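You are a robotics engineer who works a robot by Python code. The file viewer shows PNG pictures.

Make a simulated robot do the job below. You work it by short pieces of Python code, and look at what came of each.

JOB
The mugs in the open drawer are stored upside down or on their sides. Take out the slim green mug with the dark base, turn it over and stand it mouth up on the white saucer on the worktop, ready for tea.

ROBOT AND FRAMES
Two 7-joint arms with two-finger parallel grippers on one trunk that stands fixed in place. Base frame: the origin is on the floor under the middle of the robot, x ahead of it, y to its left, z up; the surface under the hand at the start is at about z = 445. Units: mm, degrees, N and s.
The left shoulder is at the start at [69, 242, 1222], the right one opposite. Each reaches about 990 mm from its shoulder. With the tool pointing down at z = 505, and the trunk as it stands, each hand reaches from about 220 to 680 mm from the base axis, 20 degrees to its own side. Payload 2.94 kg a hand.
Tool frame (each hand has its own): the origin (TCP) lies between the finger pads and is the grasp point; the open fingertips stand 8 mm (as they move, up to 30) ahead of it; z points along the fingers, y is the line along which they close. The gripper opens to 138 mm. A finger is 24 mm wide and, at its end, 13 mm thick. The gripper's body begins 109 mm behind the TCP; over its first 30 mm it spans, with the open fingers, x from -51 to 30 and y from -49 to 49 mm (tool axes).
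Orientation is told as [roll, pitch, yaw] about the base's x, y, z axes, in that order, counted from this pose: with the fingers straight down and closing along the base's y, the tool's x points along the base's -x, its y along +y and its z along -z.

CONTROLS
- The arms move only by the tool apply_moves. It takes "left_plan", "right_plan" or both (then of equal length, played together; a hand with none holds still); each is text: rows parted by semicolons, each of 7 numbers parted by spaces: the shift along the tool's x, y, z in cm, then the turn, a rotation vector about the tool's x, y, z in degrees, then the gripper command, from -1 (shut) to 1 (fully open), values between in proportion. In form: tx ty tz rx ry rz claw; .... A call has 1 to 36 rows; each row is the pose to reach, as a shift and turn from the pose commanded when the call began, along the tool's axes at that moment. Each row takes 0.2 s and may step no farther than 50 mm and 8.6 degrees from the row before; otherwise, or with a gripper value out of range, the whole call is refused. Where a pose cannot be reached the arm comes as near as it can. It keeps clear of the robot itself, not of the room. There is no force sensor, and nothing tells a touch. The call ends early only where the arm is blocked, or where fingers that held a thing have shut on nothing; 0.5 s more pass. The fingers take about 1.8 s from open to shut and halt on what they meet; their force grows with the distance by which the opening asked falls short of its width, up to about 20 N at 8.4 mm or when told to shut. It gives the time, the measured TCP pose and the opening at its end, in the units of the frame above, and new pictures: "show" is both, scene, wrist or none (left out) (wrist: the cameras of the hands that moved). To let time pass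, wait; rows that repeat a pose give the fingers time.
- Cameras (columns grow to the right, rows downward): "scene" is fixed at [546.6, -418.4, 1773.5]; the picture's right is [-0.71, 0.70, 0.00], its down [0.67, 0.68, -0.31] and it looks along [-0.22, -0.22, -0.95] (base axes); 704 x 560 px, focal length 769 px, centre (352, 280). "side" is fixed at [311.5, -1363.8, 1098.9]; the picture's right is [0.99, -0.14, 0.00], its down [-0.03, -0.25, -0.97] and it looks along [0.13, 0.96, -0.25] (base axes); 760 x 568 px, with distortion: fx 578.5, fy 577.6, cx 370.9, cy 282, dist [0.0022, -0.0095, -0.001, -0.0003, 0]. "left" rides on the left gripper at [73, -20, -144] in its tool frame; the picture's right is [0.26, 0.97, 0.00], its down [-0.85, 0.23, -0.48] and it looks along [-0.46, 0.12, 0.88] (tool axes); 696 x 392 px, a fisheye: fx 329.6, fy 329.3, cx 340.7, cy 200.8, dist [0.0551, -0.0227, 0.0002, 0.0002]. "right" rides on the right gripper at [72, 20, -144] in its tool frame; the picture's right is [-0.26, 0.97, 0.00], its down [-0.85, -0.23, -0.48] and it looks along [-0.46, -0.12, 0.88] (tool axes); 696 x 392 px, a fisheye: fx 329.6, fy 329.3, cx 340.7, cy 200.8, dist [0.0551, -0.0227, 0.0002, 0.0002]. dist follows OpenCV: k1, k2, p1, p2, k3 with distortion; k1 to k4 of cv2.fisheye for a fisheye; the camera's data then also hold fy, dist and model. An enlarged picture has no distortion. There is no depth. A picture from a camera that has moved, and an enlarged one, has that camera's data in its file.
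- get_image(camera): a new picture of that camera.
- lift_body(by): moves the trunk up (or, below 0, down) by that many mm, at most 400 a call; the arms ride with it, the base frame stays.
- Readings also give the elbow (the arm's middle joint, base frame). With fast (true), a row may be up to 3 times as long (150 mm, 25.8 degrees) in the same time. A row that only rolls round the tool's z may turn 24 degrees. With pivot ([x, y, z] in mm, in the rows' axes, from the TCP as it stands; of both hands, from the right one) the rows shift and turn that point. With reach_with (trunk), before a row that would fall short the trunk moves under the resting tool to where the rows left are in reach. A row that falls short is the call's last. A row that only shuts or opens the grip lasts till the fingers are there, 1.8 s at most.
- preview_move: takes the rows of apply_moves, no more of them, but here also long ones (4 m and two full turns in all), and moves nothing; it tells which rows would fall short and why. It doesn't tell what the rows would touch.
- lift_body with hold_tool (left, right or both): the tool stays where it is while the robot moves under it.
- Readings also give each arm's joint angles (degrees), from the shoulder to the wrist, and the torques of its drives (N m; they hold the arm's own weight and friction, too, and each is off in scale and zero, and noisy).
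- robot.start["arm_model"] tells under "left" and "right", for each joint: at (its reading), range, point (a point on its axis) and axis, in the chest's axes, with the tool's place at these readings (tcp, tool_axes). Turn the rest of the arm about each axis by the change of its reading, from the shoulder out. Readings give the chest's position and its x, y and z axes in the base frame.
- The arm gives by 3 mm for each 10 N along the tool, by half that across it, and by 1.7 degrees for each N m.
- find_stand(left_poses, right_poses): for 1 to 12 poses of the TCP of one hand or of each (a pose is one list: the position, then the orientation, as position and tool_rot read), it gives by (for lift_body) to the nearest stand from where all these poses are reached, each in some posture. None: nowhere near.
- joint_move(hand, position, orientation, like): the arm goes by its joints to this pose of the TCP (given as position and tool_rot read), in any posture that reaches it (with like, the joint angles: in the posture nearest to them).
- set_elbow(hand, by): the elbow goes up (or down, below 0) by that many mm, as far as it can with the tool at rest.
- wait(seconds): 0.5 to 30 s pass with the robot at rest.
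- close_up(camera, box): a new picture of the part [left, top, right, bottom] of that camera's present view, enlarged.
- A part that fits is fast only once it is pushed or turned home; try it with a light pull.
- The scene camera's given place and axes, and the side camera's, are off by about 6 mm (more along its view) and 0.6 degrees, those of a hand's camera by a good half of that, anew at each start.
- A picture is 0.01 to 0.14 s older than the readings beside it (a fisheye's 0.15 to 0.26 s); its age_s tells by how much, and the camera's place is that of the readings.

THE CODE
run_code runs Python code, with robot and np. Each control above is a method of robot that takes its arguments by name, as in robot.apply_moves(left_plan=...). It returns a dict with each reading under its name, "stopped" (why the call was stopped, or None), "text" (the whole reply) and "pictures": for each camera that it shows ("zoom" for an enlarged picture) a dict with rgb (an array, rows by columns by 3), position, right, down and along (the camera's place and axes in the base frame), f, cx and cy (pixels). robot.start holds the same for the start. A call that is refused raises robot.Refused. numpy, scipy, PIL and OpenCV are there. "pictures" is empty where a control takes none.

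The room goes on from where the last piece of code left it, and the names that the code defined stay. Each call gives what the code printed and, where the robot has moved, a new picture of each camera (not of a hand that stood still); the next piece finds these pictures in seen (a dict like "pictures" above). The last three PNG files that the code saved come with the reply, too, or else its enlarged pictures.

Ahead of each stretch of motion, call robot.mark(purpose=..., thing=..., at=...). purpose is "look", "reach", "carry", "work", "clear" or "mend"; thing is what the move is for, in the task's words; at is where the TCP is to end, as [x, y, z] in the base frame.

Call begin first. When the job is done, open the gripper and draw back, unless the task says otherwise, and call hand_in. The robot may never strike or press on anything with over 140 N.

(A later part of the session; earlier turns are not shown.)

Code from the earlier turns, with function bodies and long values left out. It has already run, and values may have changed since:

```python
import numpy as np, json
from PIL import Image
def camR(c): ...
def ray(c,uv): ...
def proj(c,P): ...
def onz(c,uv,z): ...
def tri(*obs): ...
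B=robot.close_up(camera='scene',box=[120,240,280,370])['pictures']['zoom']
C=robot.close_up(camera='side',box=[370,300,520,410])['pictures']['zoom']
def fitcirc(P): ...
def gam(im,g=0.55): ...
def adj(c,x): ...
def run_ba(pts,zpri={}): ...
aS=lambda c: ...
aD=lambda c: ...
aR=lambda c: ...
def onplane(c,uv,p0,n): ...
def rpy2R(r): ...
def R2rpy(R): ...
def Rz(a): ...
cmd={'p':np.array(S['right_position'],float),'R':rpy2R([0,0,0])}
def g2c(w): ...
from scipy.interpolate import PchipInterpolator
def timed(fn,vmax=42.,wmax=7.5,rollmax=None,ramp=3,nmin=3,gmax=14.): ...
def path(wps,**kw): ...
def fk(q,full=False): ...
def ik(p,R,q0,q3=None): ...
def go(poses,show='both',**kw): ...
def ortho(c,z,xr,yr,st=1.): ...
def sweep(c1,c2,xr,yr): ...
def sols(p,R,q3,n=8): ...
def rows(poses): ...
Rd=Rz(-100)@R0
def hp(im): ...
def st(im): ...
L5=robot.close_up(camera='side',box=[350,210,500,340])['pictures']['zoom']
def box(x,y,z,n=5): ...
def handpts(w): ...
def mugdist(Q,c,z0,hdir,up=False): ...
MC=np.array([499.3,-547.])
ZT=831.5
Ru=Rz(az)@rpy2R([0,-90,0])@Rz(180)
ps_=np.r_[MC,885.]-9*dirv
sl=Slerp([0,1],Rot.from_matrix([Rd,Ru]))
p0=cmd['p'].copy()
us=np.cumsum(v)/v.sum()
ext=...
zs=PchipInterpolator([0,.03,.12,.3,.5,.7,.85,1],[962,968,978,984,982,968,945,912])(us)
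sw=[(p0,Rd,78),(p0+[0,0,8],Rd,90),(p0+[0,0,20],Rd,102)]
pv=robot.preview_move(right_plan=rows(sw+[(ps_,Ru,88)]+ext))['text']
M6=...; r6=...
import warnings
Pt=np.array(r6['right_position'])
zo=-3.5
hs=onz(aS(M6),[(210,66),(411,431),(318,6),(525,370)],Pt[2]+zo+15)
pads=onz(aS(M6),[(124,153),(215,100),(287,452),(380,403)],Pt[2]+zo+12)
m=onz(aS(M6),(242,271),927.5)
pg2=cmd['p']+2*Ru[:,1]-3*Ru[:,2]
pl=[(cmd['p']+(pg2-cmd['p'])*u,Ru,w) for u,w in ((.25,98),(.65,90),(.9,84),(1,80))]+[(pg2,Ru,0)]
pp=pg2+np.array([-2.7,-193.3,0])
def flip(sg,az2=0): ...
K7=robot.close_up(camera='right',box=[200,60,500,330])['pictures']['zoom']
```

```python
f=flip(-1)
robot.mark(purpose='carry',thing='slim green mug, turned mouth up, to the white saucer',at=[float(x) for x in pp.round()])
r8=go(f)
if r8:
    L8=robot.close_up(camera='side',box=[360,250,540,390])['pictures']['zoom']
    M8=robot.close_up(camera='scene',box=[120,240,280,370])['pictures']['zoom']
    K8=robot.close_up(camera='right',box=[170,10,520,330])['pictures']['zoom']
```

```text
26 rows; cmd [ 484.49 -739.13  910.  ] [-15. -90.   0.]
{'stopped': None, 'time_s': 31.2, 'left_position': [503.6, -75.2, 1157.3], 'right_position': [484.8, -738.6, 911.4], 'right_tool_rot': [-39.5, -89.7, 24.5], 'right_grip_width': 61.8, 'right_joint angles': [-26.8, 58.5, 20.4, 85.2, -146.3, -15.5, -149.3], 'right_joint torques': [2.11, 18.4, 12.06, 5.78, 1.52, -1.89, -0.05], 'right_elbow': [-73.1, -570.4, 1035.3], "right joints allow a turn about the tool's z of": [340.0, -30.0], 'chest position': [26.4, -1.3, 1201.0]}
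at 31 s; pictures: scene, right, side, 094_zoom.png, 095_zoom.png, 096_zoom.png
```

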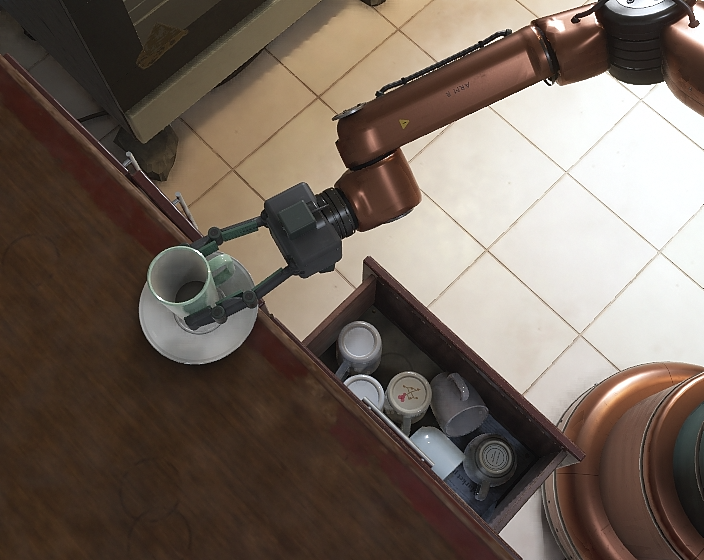

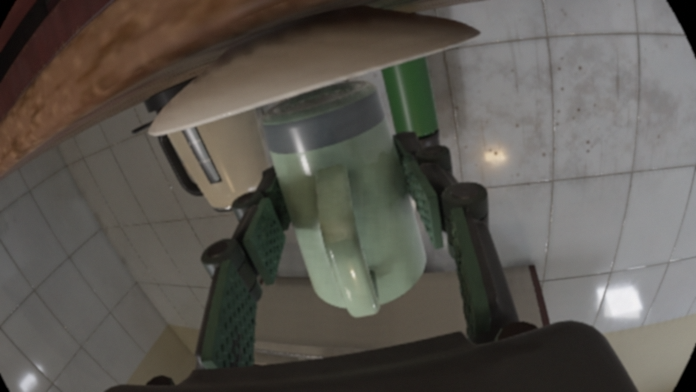

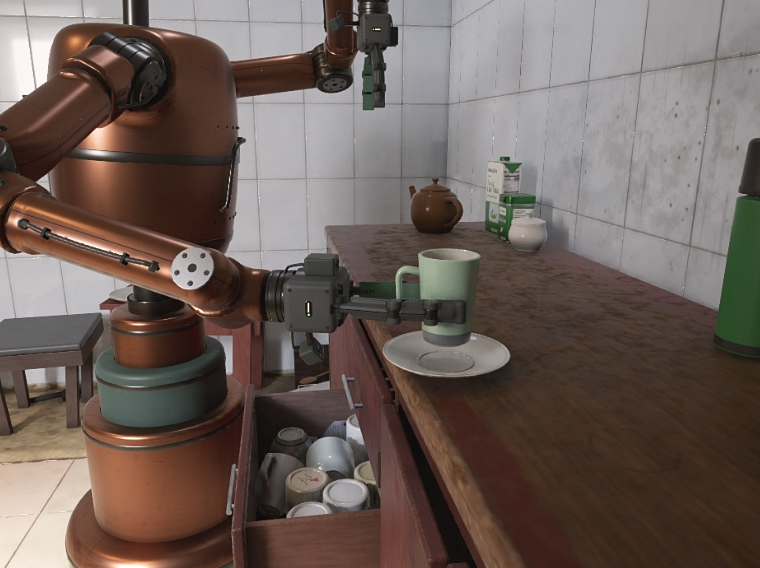

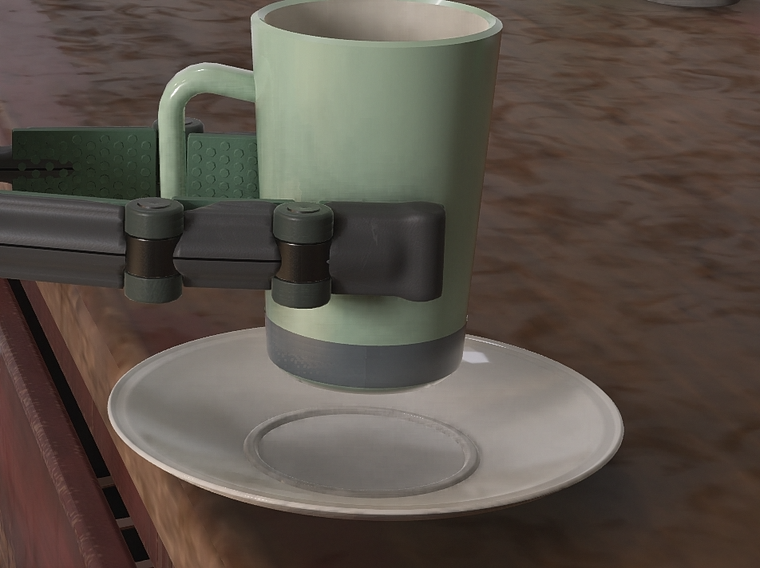

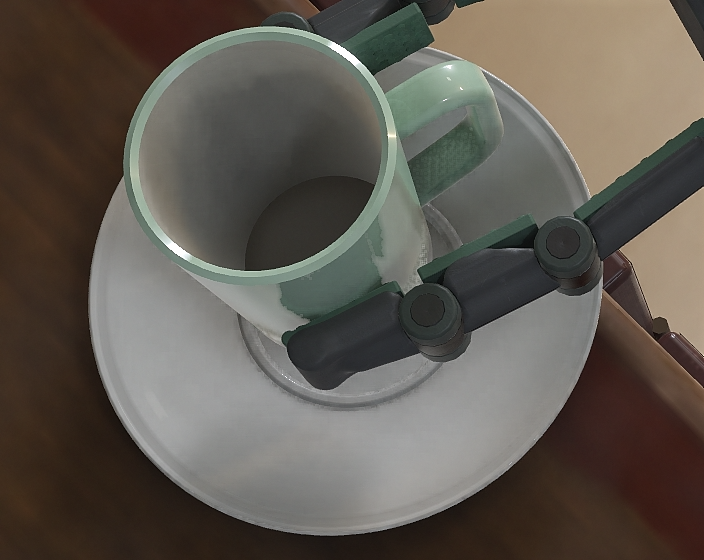

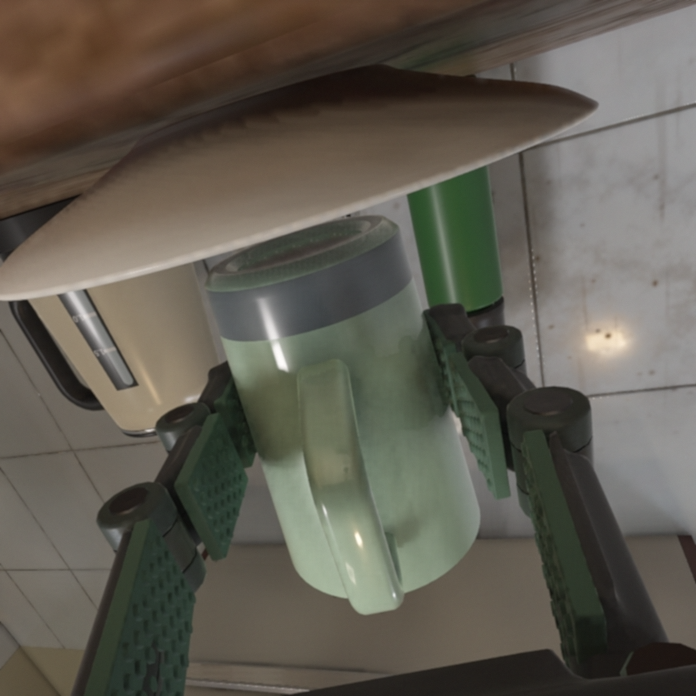

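```python
for z in (958,960,962,964):
    print(z,'mouth scene',fitcirc(onz(aS(M8),[(123,170),(398,140),(272,26),(248,286),(165,68),(355,242)],z)),'side',fitcirc(onz(aD(L8),[(251,19),(503,23),(378,47),(300,40),(460,41)],z)))
for z in (862,864,866):print(z,'band low edge',fitcirc(onz(aD(L8),[(267,355),(462,357),(364,388),(310,381),(420,383)],z)))
for z in (874,876,878):print(z,'band high edge',fitcirc(onz(aD(L8),[(265,316),(467,319),(366,346),(310,340),(420,342)],z)))
for z in (831,832,833,834,835):
    print(z,'well inner scene',fitcirc(onz(aS(B),[(251,303),(458,287),(362,197),(345,392)],z)),'far floor edge side',onz(aD(C),(375,269),z), 'ridge',fitcirc(onz(aD(C),[(240,312),(525,320),(378,262),(392,368)],z)))
print('band in L5', [onplane(aD(L5),uv,[0,-548.5-28.5,0],[0,1,0]) for uv in ((333,205),(333,242))], 'top', onplane(aD(L5),(335,177),[0,-548.5,0],[0,1,0]))
K8b=robot.close_up(camera='right',box=[200,60,500,330])['pictures']['zoom']
Image.fromarray(np.dstack([K7['rgb'][...,1],np.clip(K8b['rgb'][...,1]*1.2,0,255).astype(np.uint8),np.clip(K8b['rgb'][...,1]*1.2,0,255).astype(np.uint8)])).save('cmp.png')
```

```text
958 mouth scene (array([ 490.95, -745.05]), 35.6, 0.14) side (array([ 497.91, -717.57]), 36.1, 0.48)
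960 mouth scene (array([ 491.08, -744.24]), 35.5, 0.14) side (array([ 495.28, -726.77]), 35.6, 0.47)
962 mouth scene (array([ 491.21, -743.44]), 35.4, 0.14) side (array([ 492.65, -735.96]), 35.1, 0.46)
964 mouth scene (array([ 491.33, -742.64]), 35.3, 0.14) side (array([ 490.02, -745.16]), 34.6, 0.46)
862 band low edge (array([ 492.18, -735.04]), 28.4, 0.34)
864 band low edge (array([ 490.67, -740.36]), 28.2, 0.33)
866 band low edge (array([ 489.15, -745.68]), 28.0, 0.33)
874 band high edge (array([ 492.71, -732.68]), 29.7, 0.4)
876 band high edge (array([ 491.11, -738.3 ]), 29.4, 0.4)
878 band high edge (array([ 489.51, -743.93]), 29.1, 0.39)
831 well inner scene (array([ 491.11, -743.28]), 30.3, 0.28) far floor edge side [ 498.91 -705.36  831.  ] ridge (array([ 493.05, -732.88]), 33.3, 0.37)
832 well inner scene (array([ 491.16, -742.94]), 30.3, 0.28) far floor edge side [ 498.21 -707.82  832.  ] ridge (array([ 492.38, -735.24]), 33.2, 0.37)
833 well inner scene (array([ 491.22, -742.59]), 30.2, 0.28) far floor edge side [ 497.52 -710.28  833.  ] ridge (array([ 491.71, -737.6 ]), 33.0, 0.37)
834 well inner scene (array([ 491.27, -742.24]), 30.2, 0.28) far floor edge side [ 496.82 -712.75  834.  ] ridge (array([ 491.03, -739.96]), 32.9, 0.36)
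835 well inner scene (array([ 491.33, -741.9 ]), 30.2, 0.28) far floor edge side [ 496.13 -715.21  835.  ] ridge (array([ 490.36, -742.31]), 32.8, 0.36)
band in L5 [array([ 487.52, -577.  ,  926.22]), array([ 487.7 , -577.  ,  913.86])] top [ 494.4  -548.5   929.58]
at 31 s; pictures: cmp.png
```

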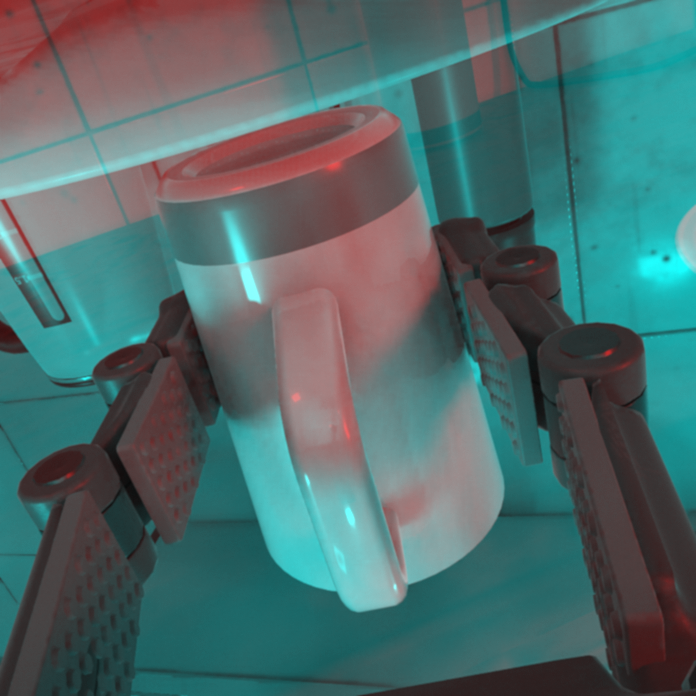

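```python
Rp=cmd['R'];pa=cmd['p'].copy();pe=pa+[0.5,0.3,-28.3]
robot.mark(purpose='carry',thing='slim green mug onto the white saucer',at=[float(x) for x in pe.round()])
r9=go([(pa+(pe-pa)*u,Rp,0) for u in (.2,.52,.78,.93,1)])
L9=robot.close_up(camera='side',box=[360,250,540,390])['pictures']['zoom']
M9=robot.close_up(camera='scene',box=[120,240,280,370])['pictures']['zoom']
L9b=robot.close_up(camera='side',box=[395,320,500,385])['pictures']['zoom']
```

```text
5 rows; cmd [ 484.99 -738.83  881.7 ] [-15. -90.   0.]
{'stopped': None, 'time_s': 32.6, 'left_position': [503.7, -75.2, 1157.3], 'right_position': [484.7, -738.5, 882.3], 'right_tool_rot': [-38.9, -89.8, 23.9], 'right_grip_width': 61.8, 'right_joint angles': [-24.4, 56.9, 17.6, 81.8, -148.1, -18.2, -149.4], 'right_joint torques': [2.11, 19.24, 11.68, 6.12, 1.55, -1.86, -0.03], 'right_elbow': [-67.4, -563.2, 1022.8], "right joints allow a turn about the tool's z of": [340.0, -30.0], 'chest position': [26.5, -1.3, 1201.0]}
at 33 s; pictures: scene, right, side, 101_zoom.png, 102_zoom.png, 103_zoom.png
```

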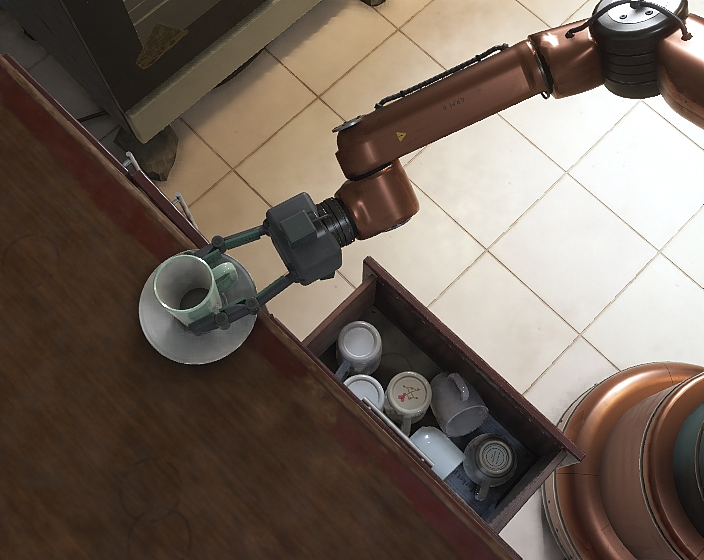

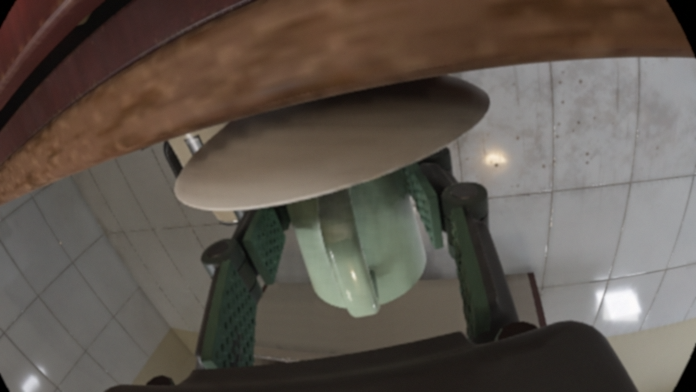

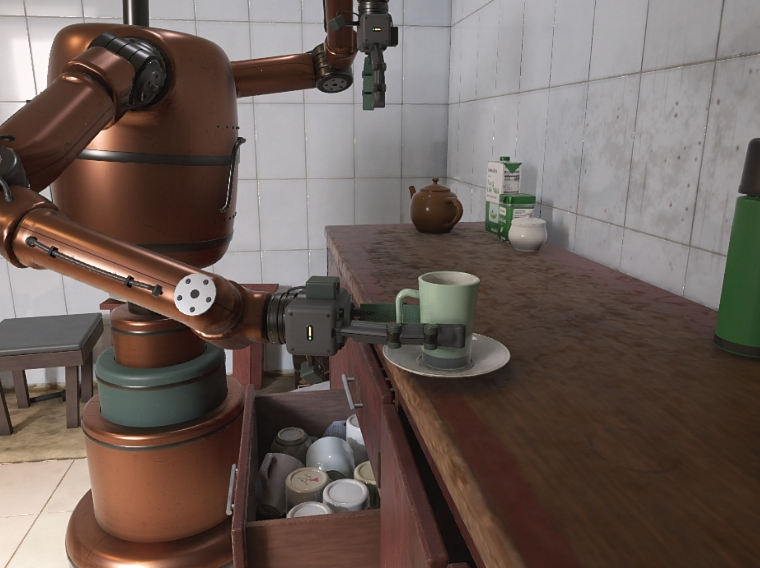

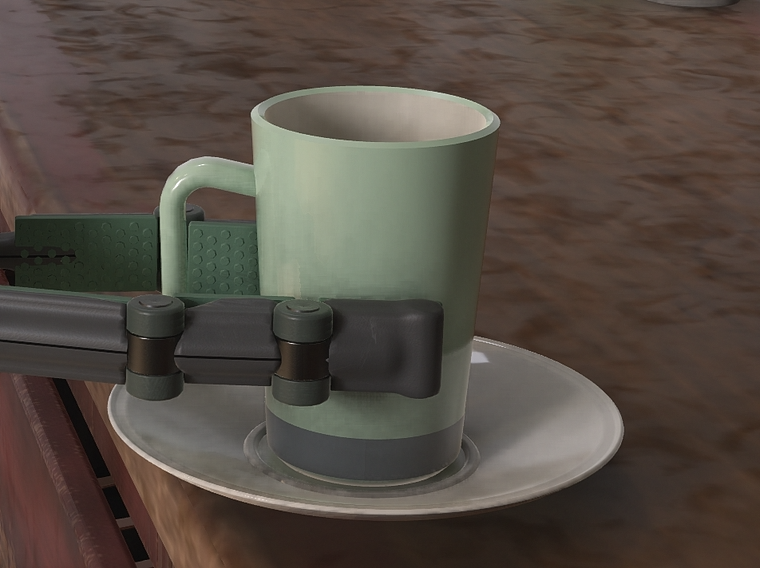

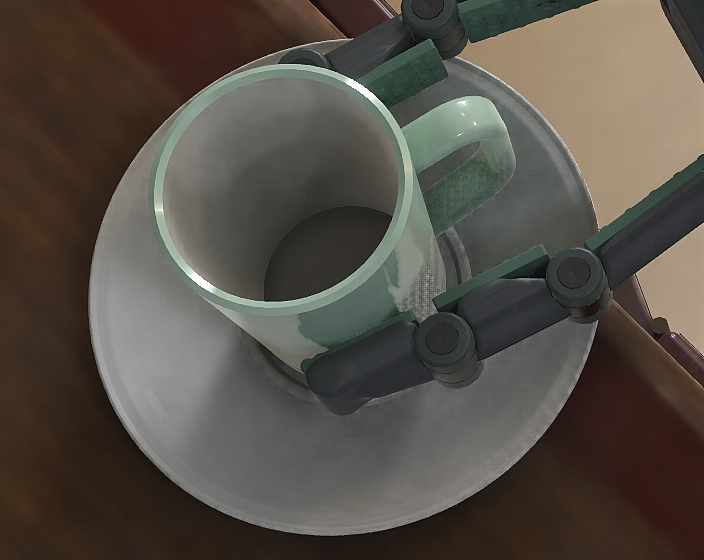

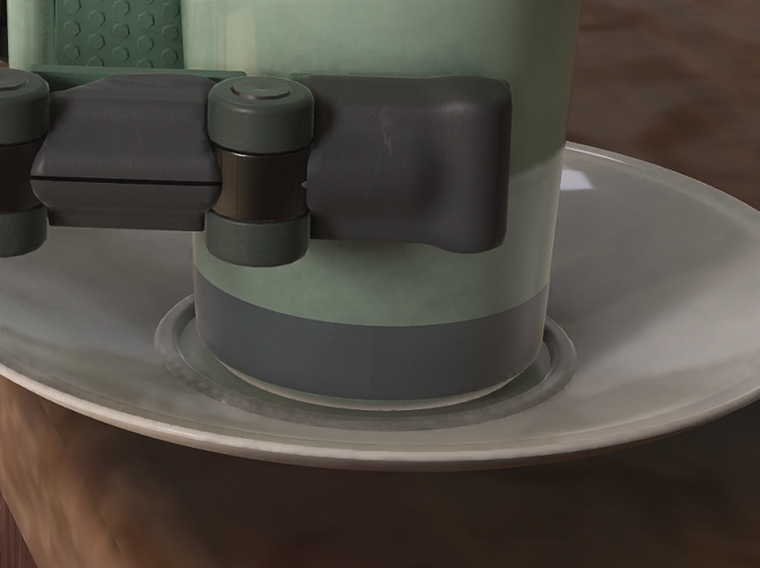

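```python
pb=cmd['p'].copy();dz=Rp[:,2]
pl=[(pb,Rp,92)]+[(pb-d*dz+[0,0,0.25*d],Rp,w) for d,w in ((8,106),(28,120),(58,132),(93,138),(128,138),(153,138),(165,138))]
robot.mark(purpose='clear',thing='slim green mug on the white saucer',at=[float(x) for x in pl[-1][0].round()])
r10=go(pl)
L10=robot.close_up(camera='side',box=[360,250,540,390])['pictures']['zoom']
M10=robot.close_up(camera='scene',box=[120,240,280,370])['pictures']['zoom']
N10=robot.close_up(camera='scene',box=[320,280,540,520])['pictures']['zoom']
```

```text
8 rows; cmd [ 325.61 -696.12  922.95] [-15. -90.   0.]
{'stopped': None, 'time_s': 36.0, 'left_position': [503.4, -75.0, 1157.4], 'right_position': [325.6, -694.9, 922.9], 'right_tool_rot': [-89.2, -89.6, 73.9], 'right_grip_width': 137.9, 'right_joint angles': [-52.6, 49.4, 30.7, 101.1, -143.7, -23.9, -151.6], 'right_joint torques': [-6.67, 11.74, 9.54, 4.28, 1.19, -1.45, 0.0], 'right_elbow': [-209.8, -515.8, 1091.0], "right joints allow a turn about the tool's z of": [350.0, -30.0], 'chest position': [26.2, -1.1, 1201.0]}
at 36 s; pictures: scene, right, side, 107_zoom.png, 108_zoom.png, 109_zoom.png
```

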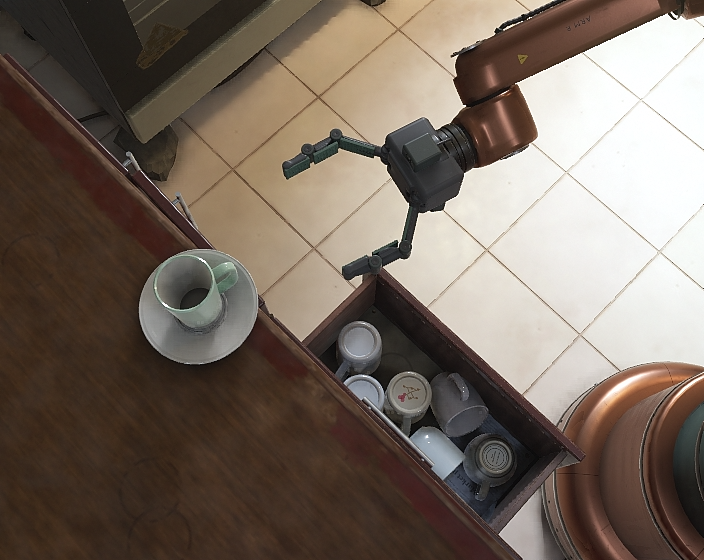

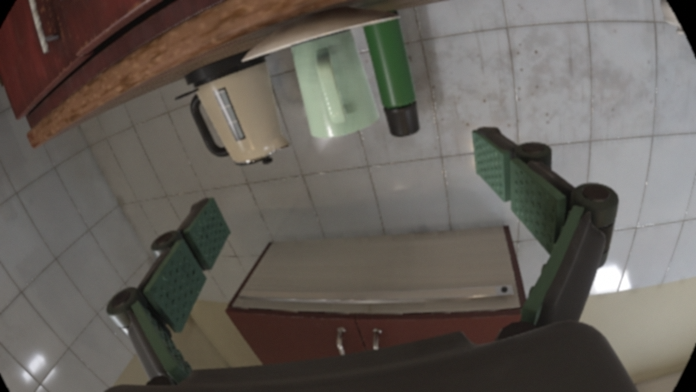

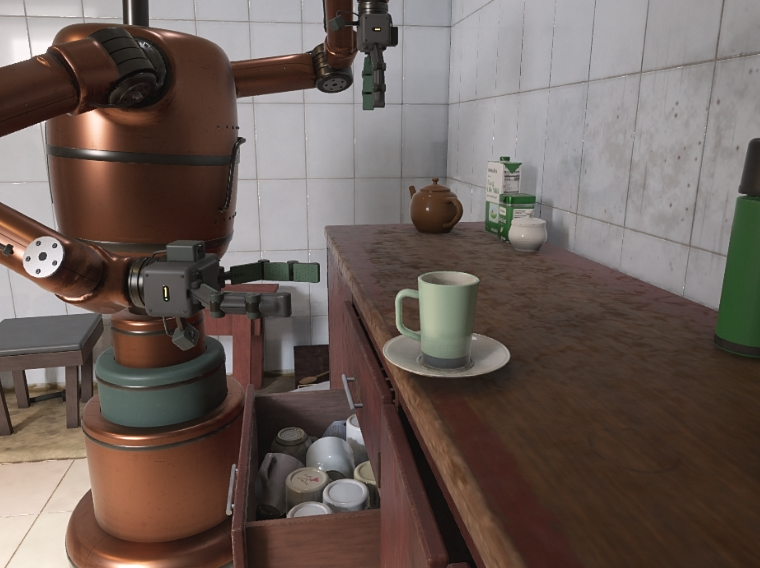

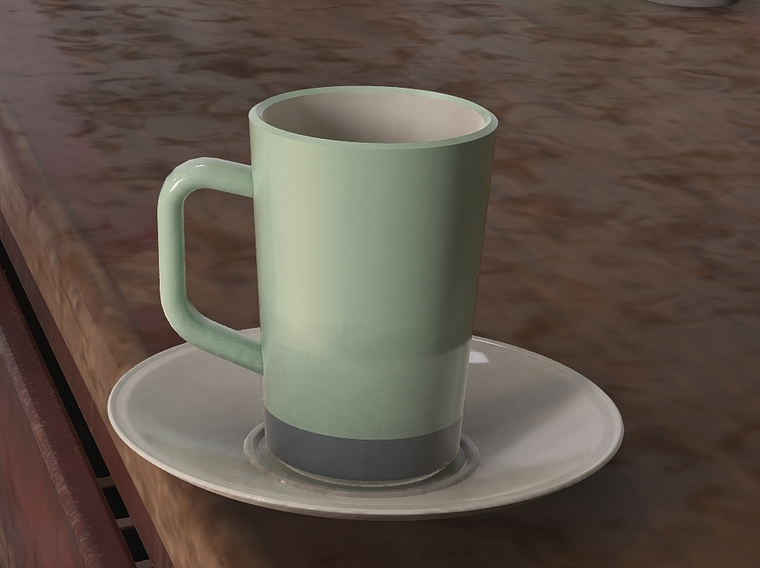

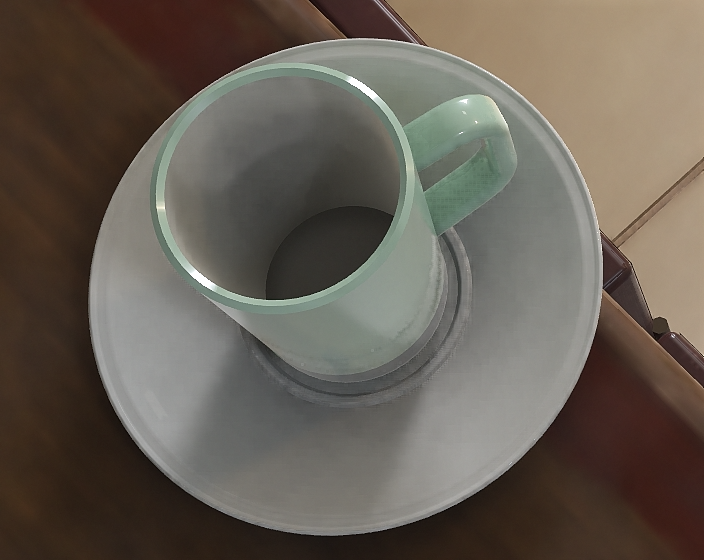

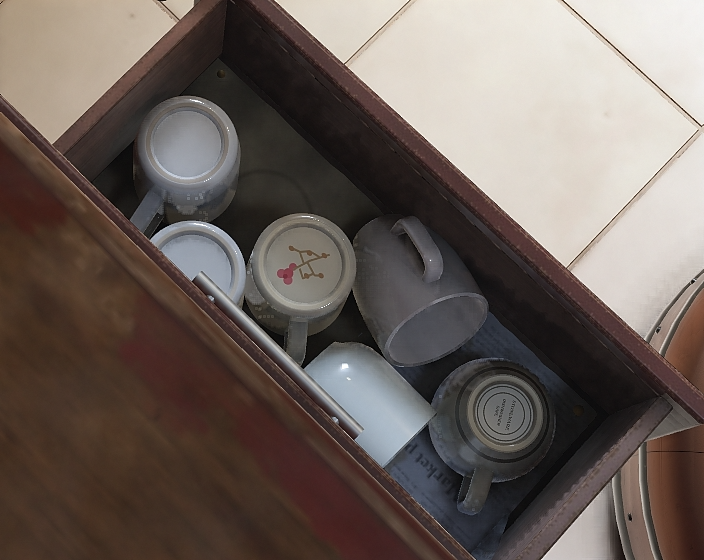

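Request:
hand_in()

```text
Handed in.
```

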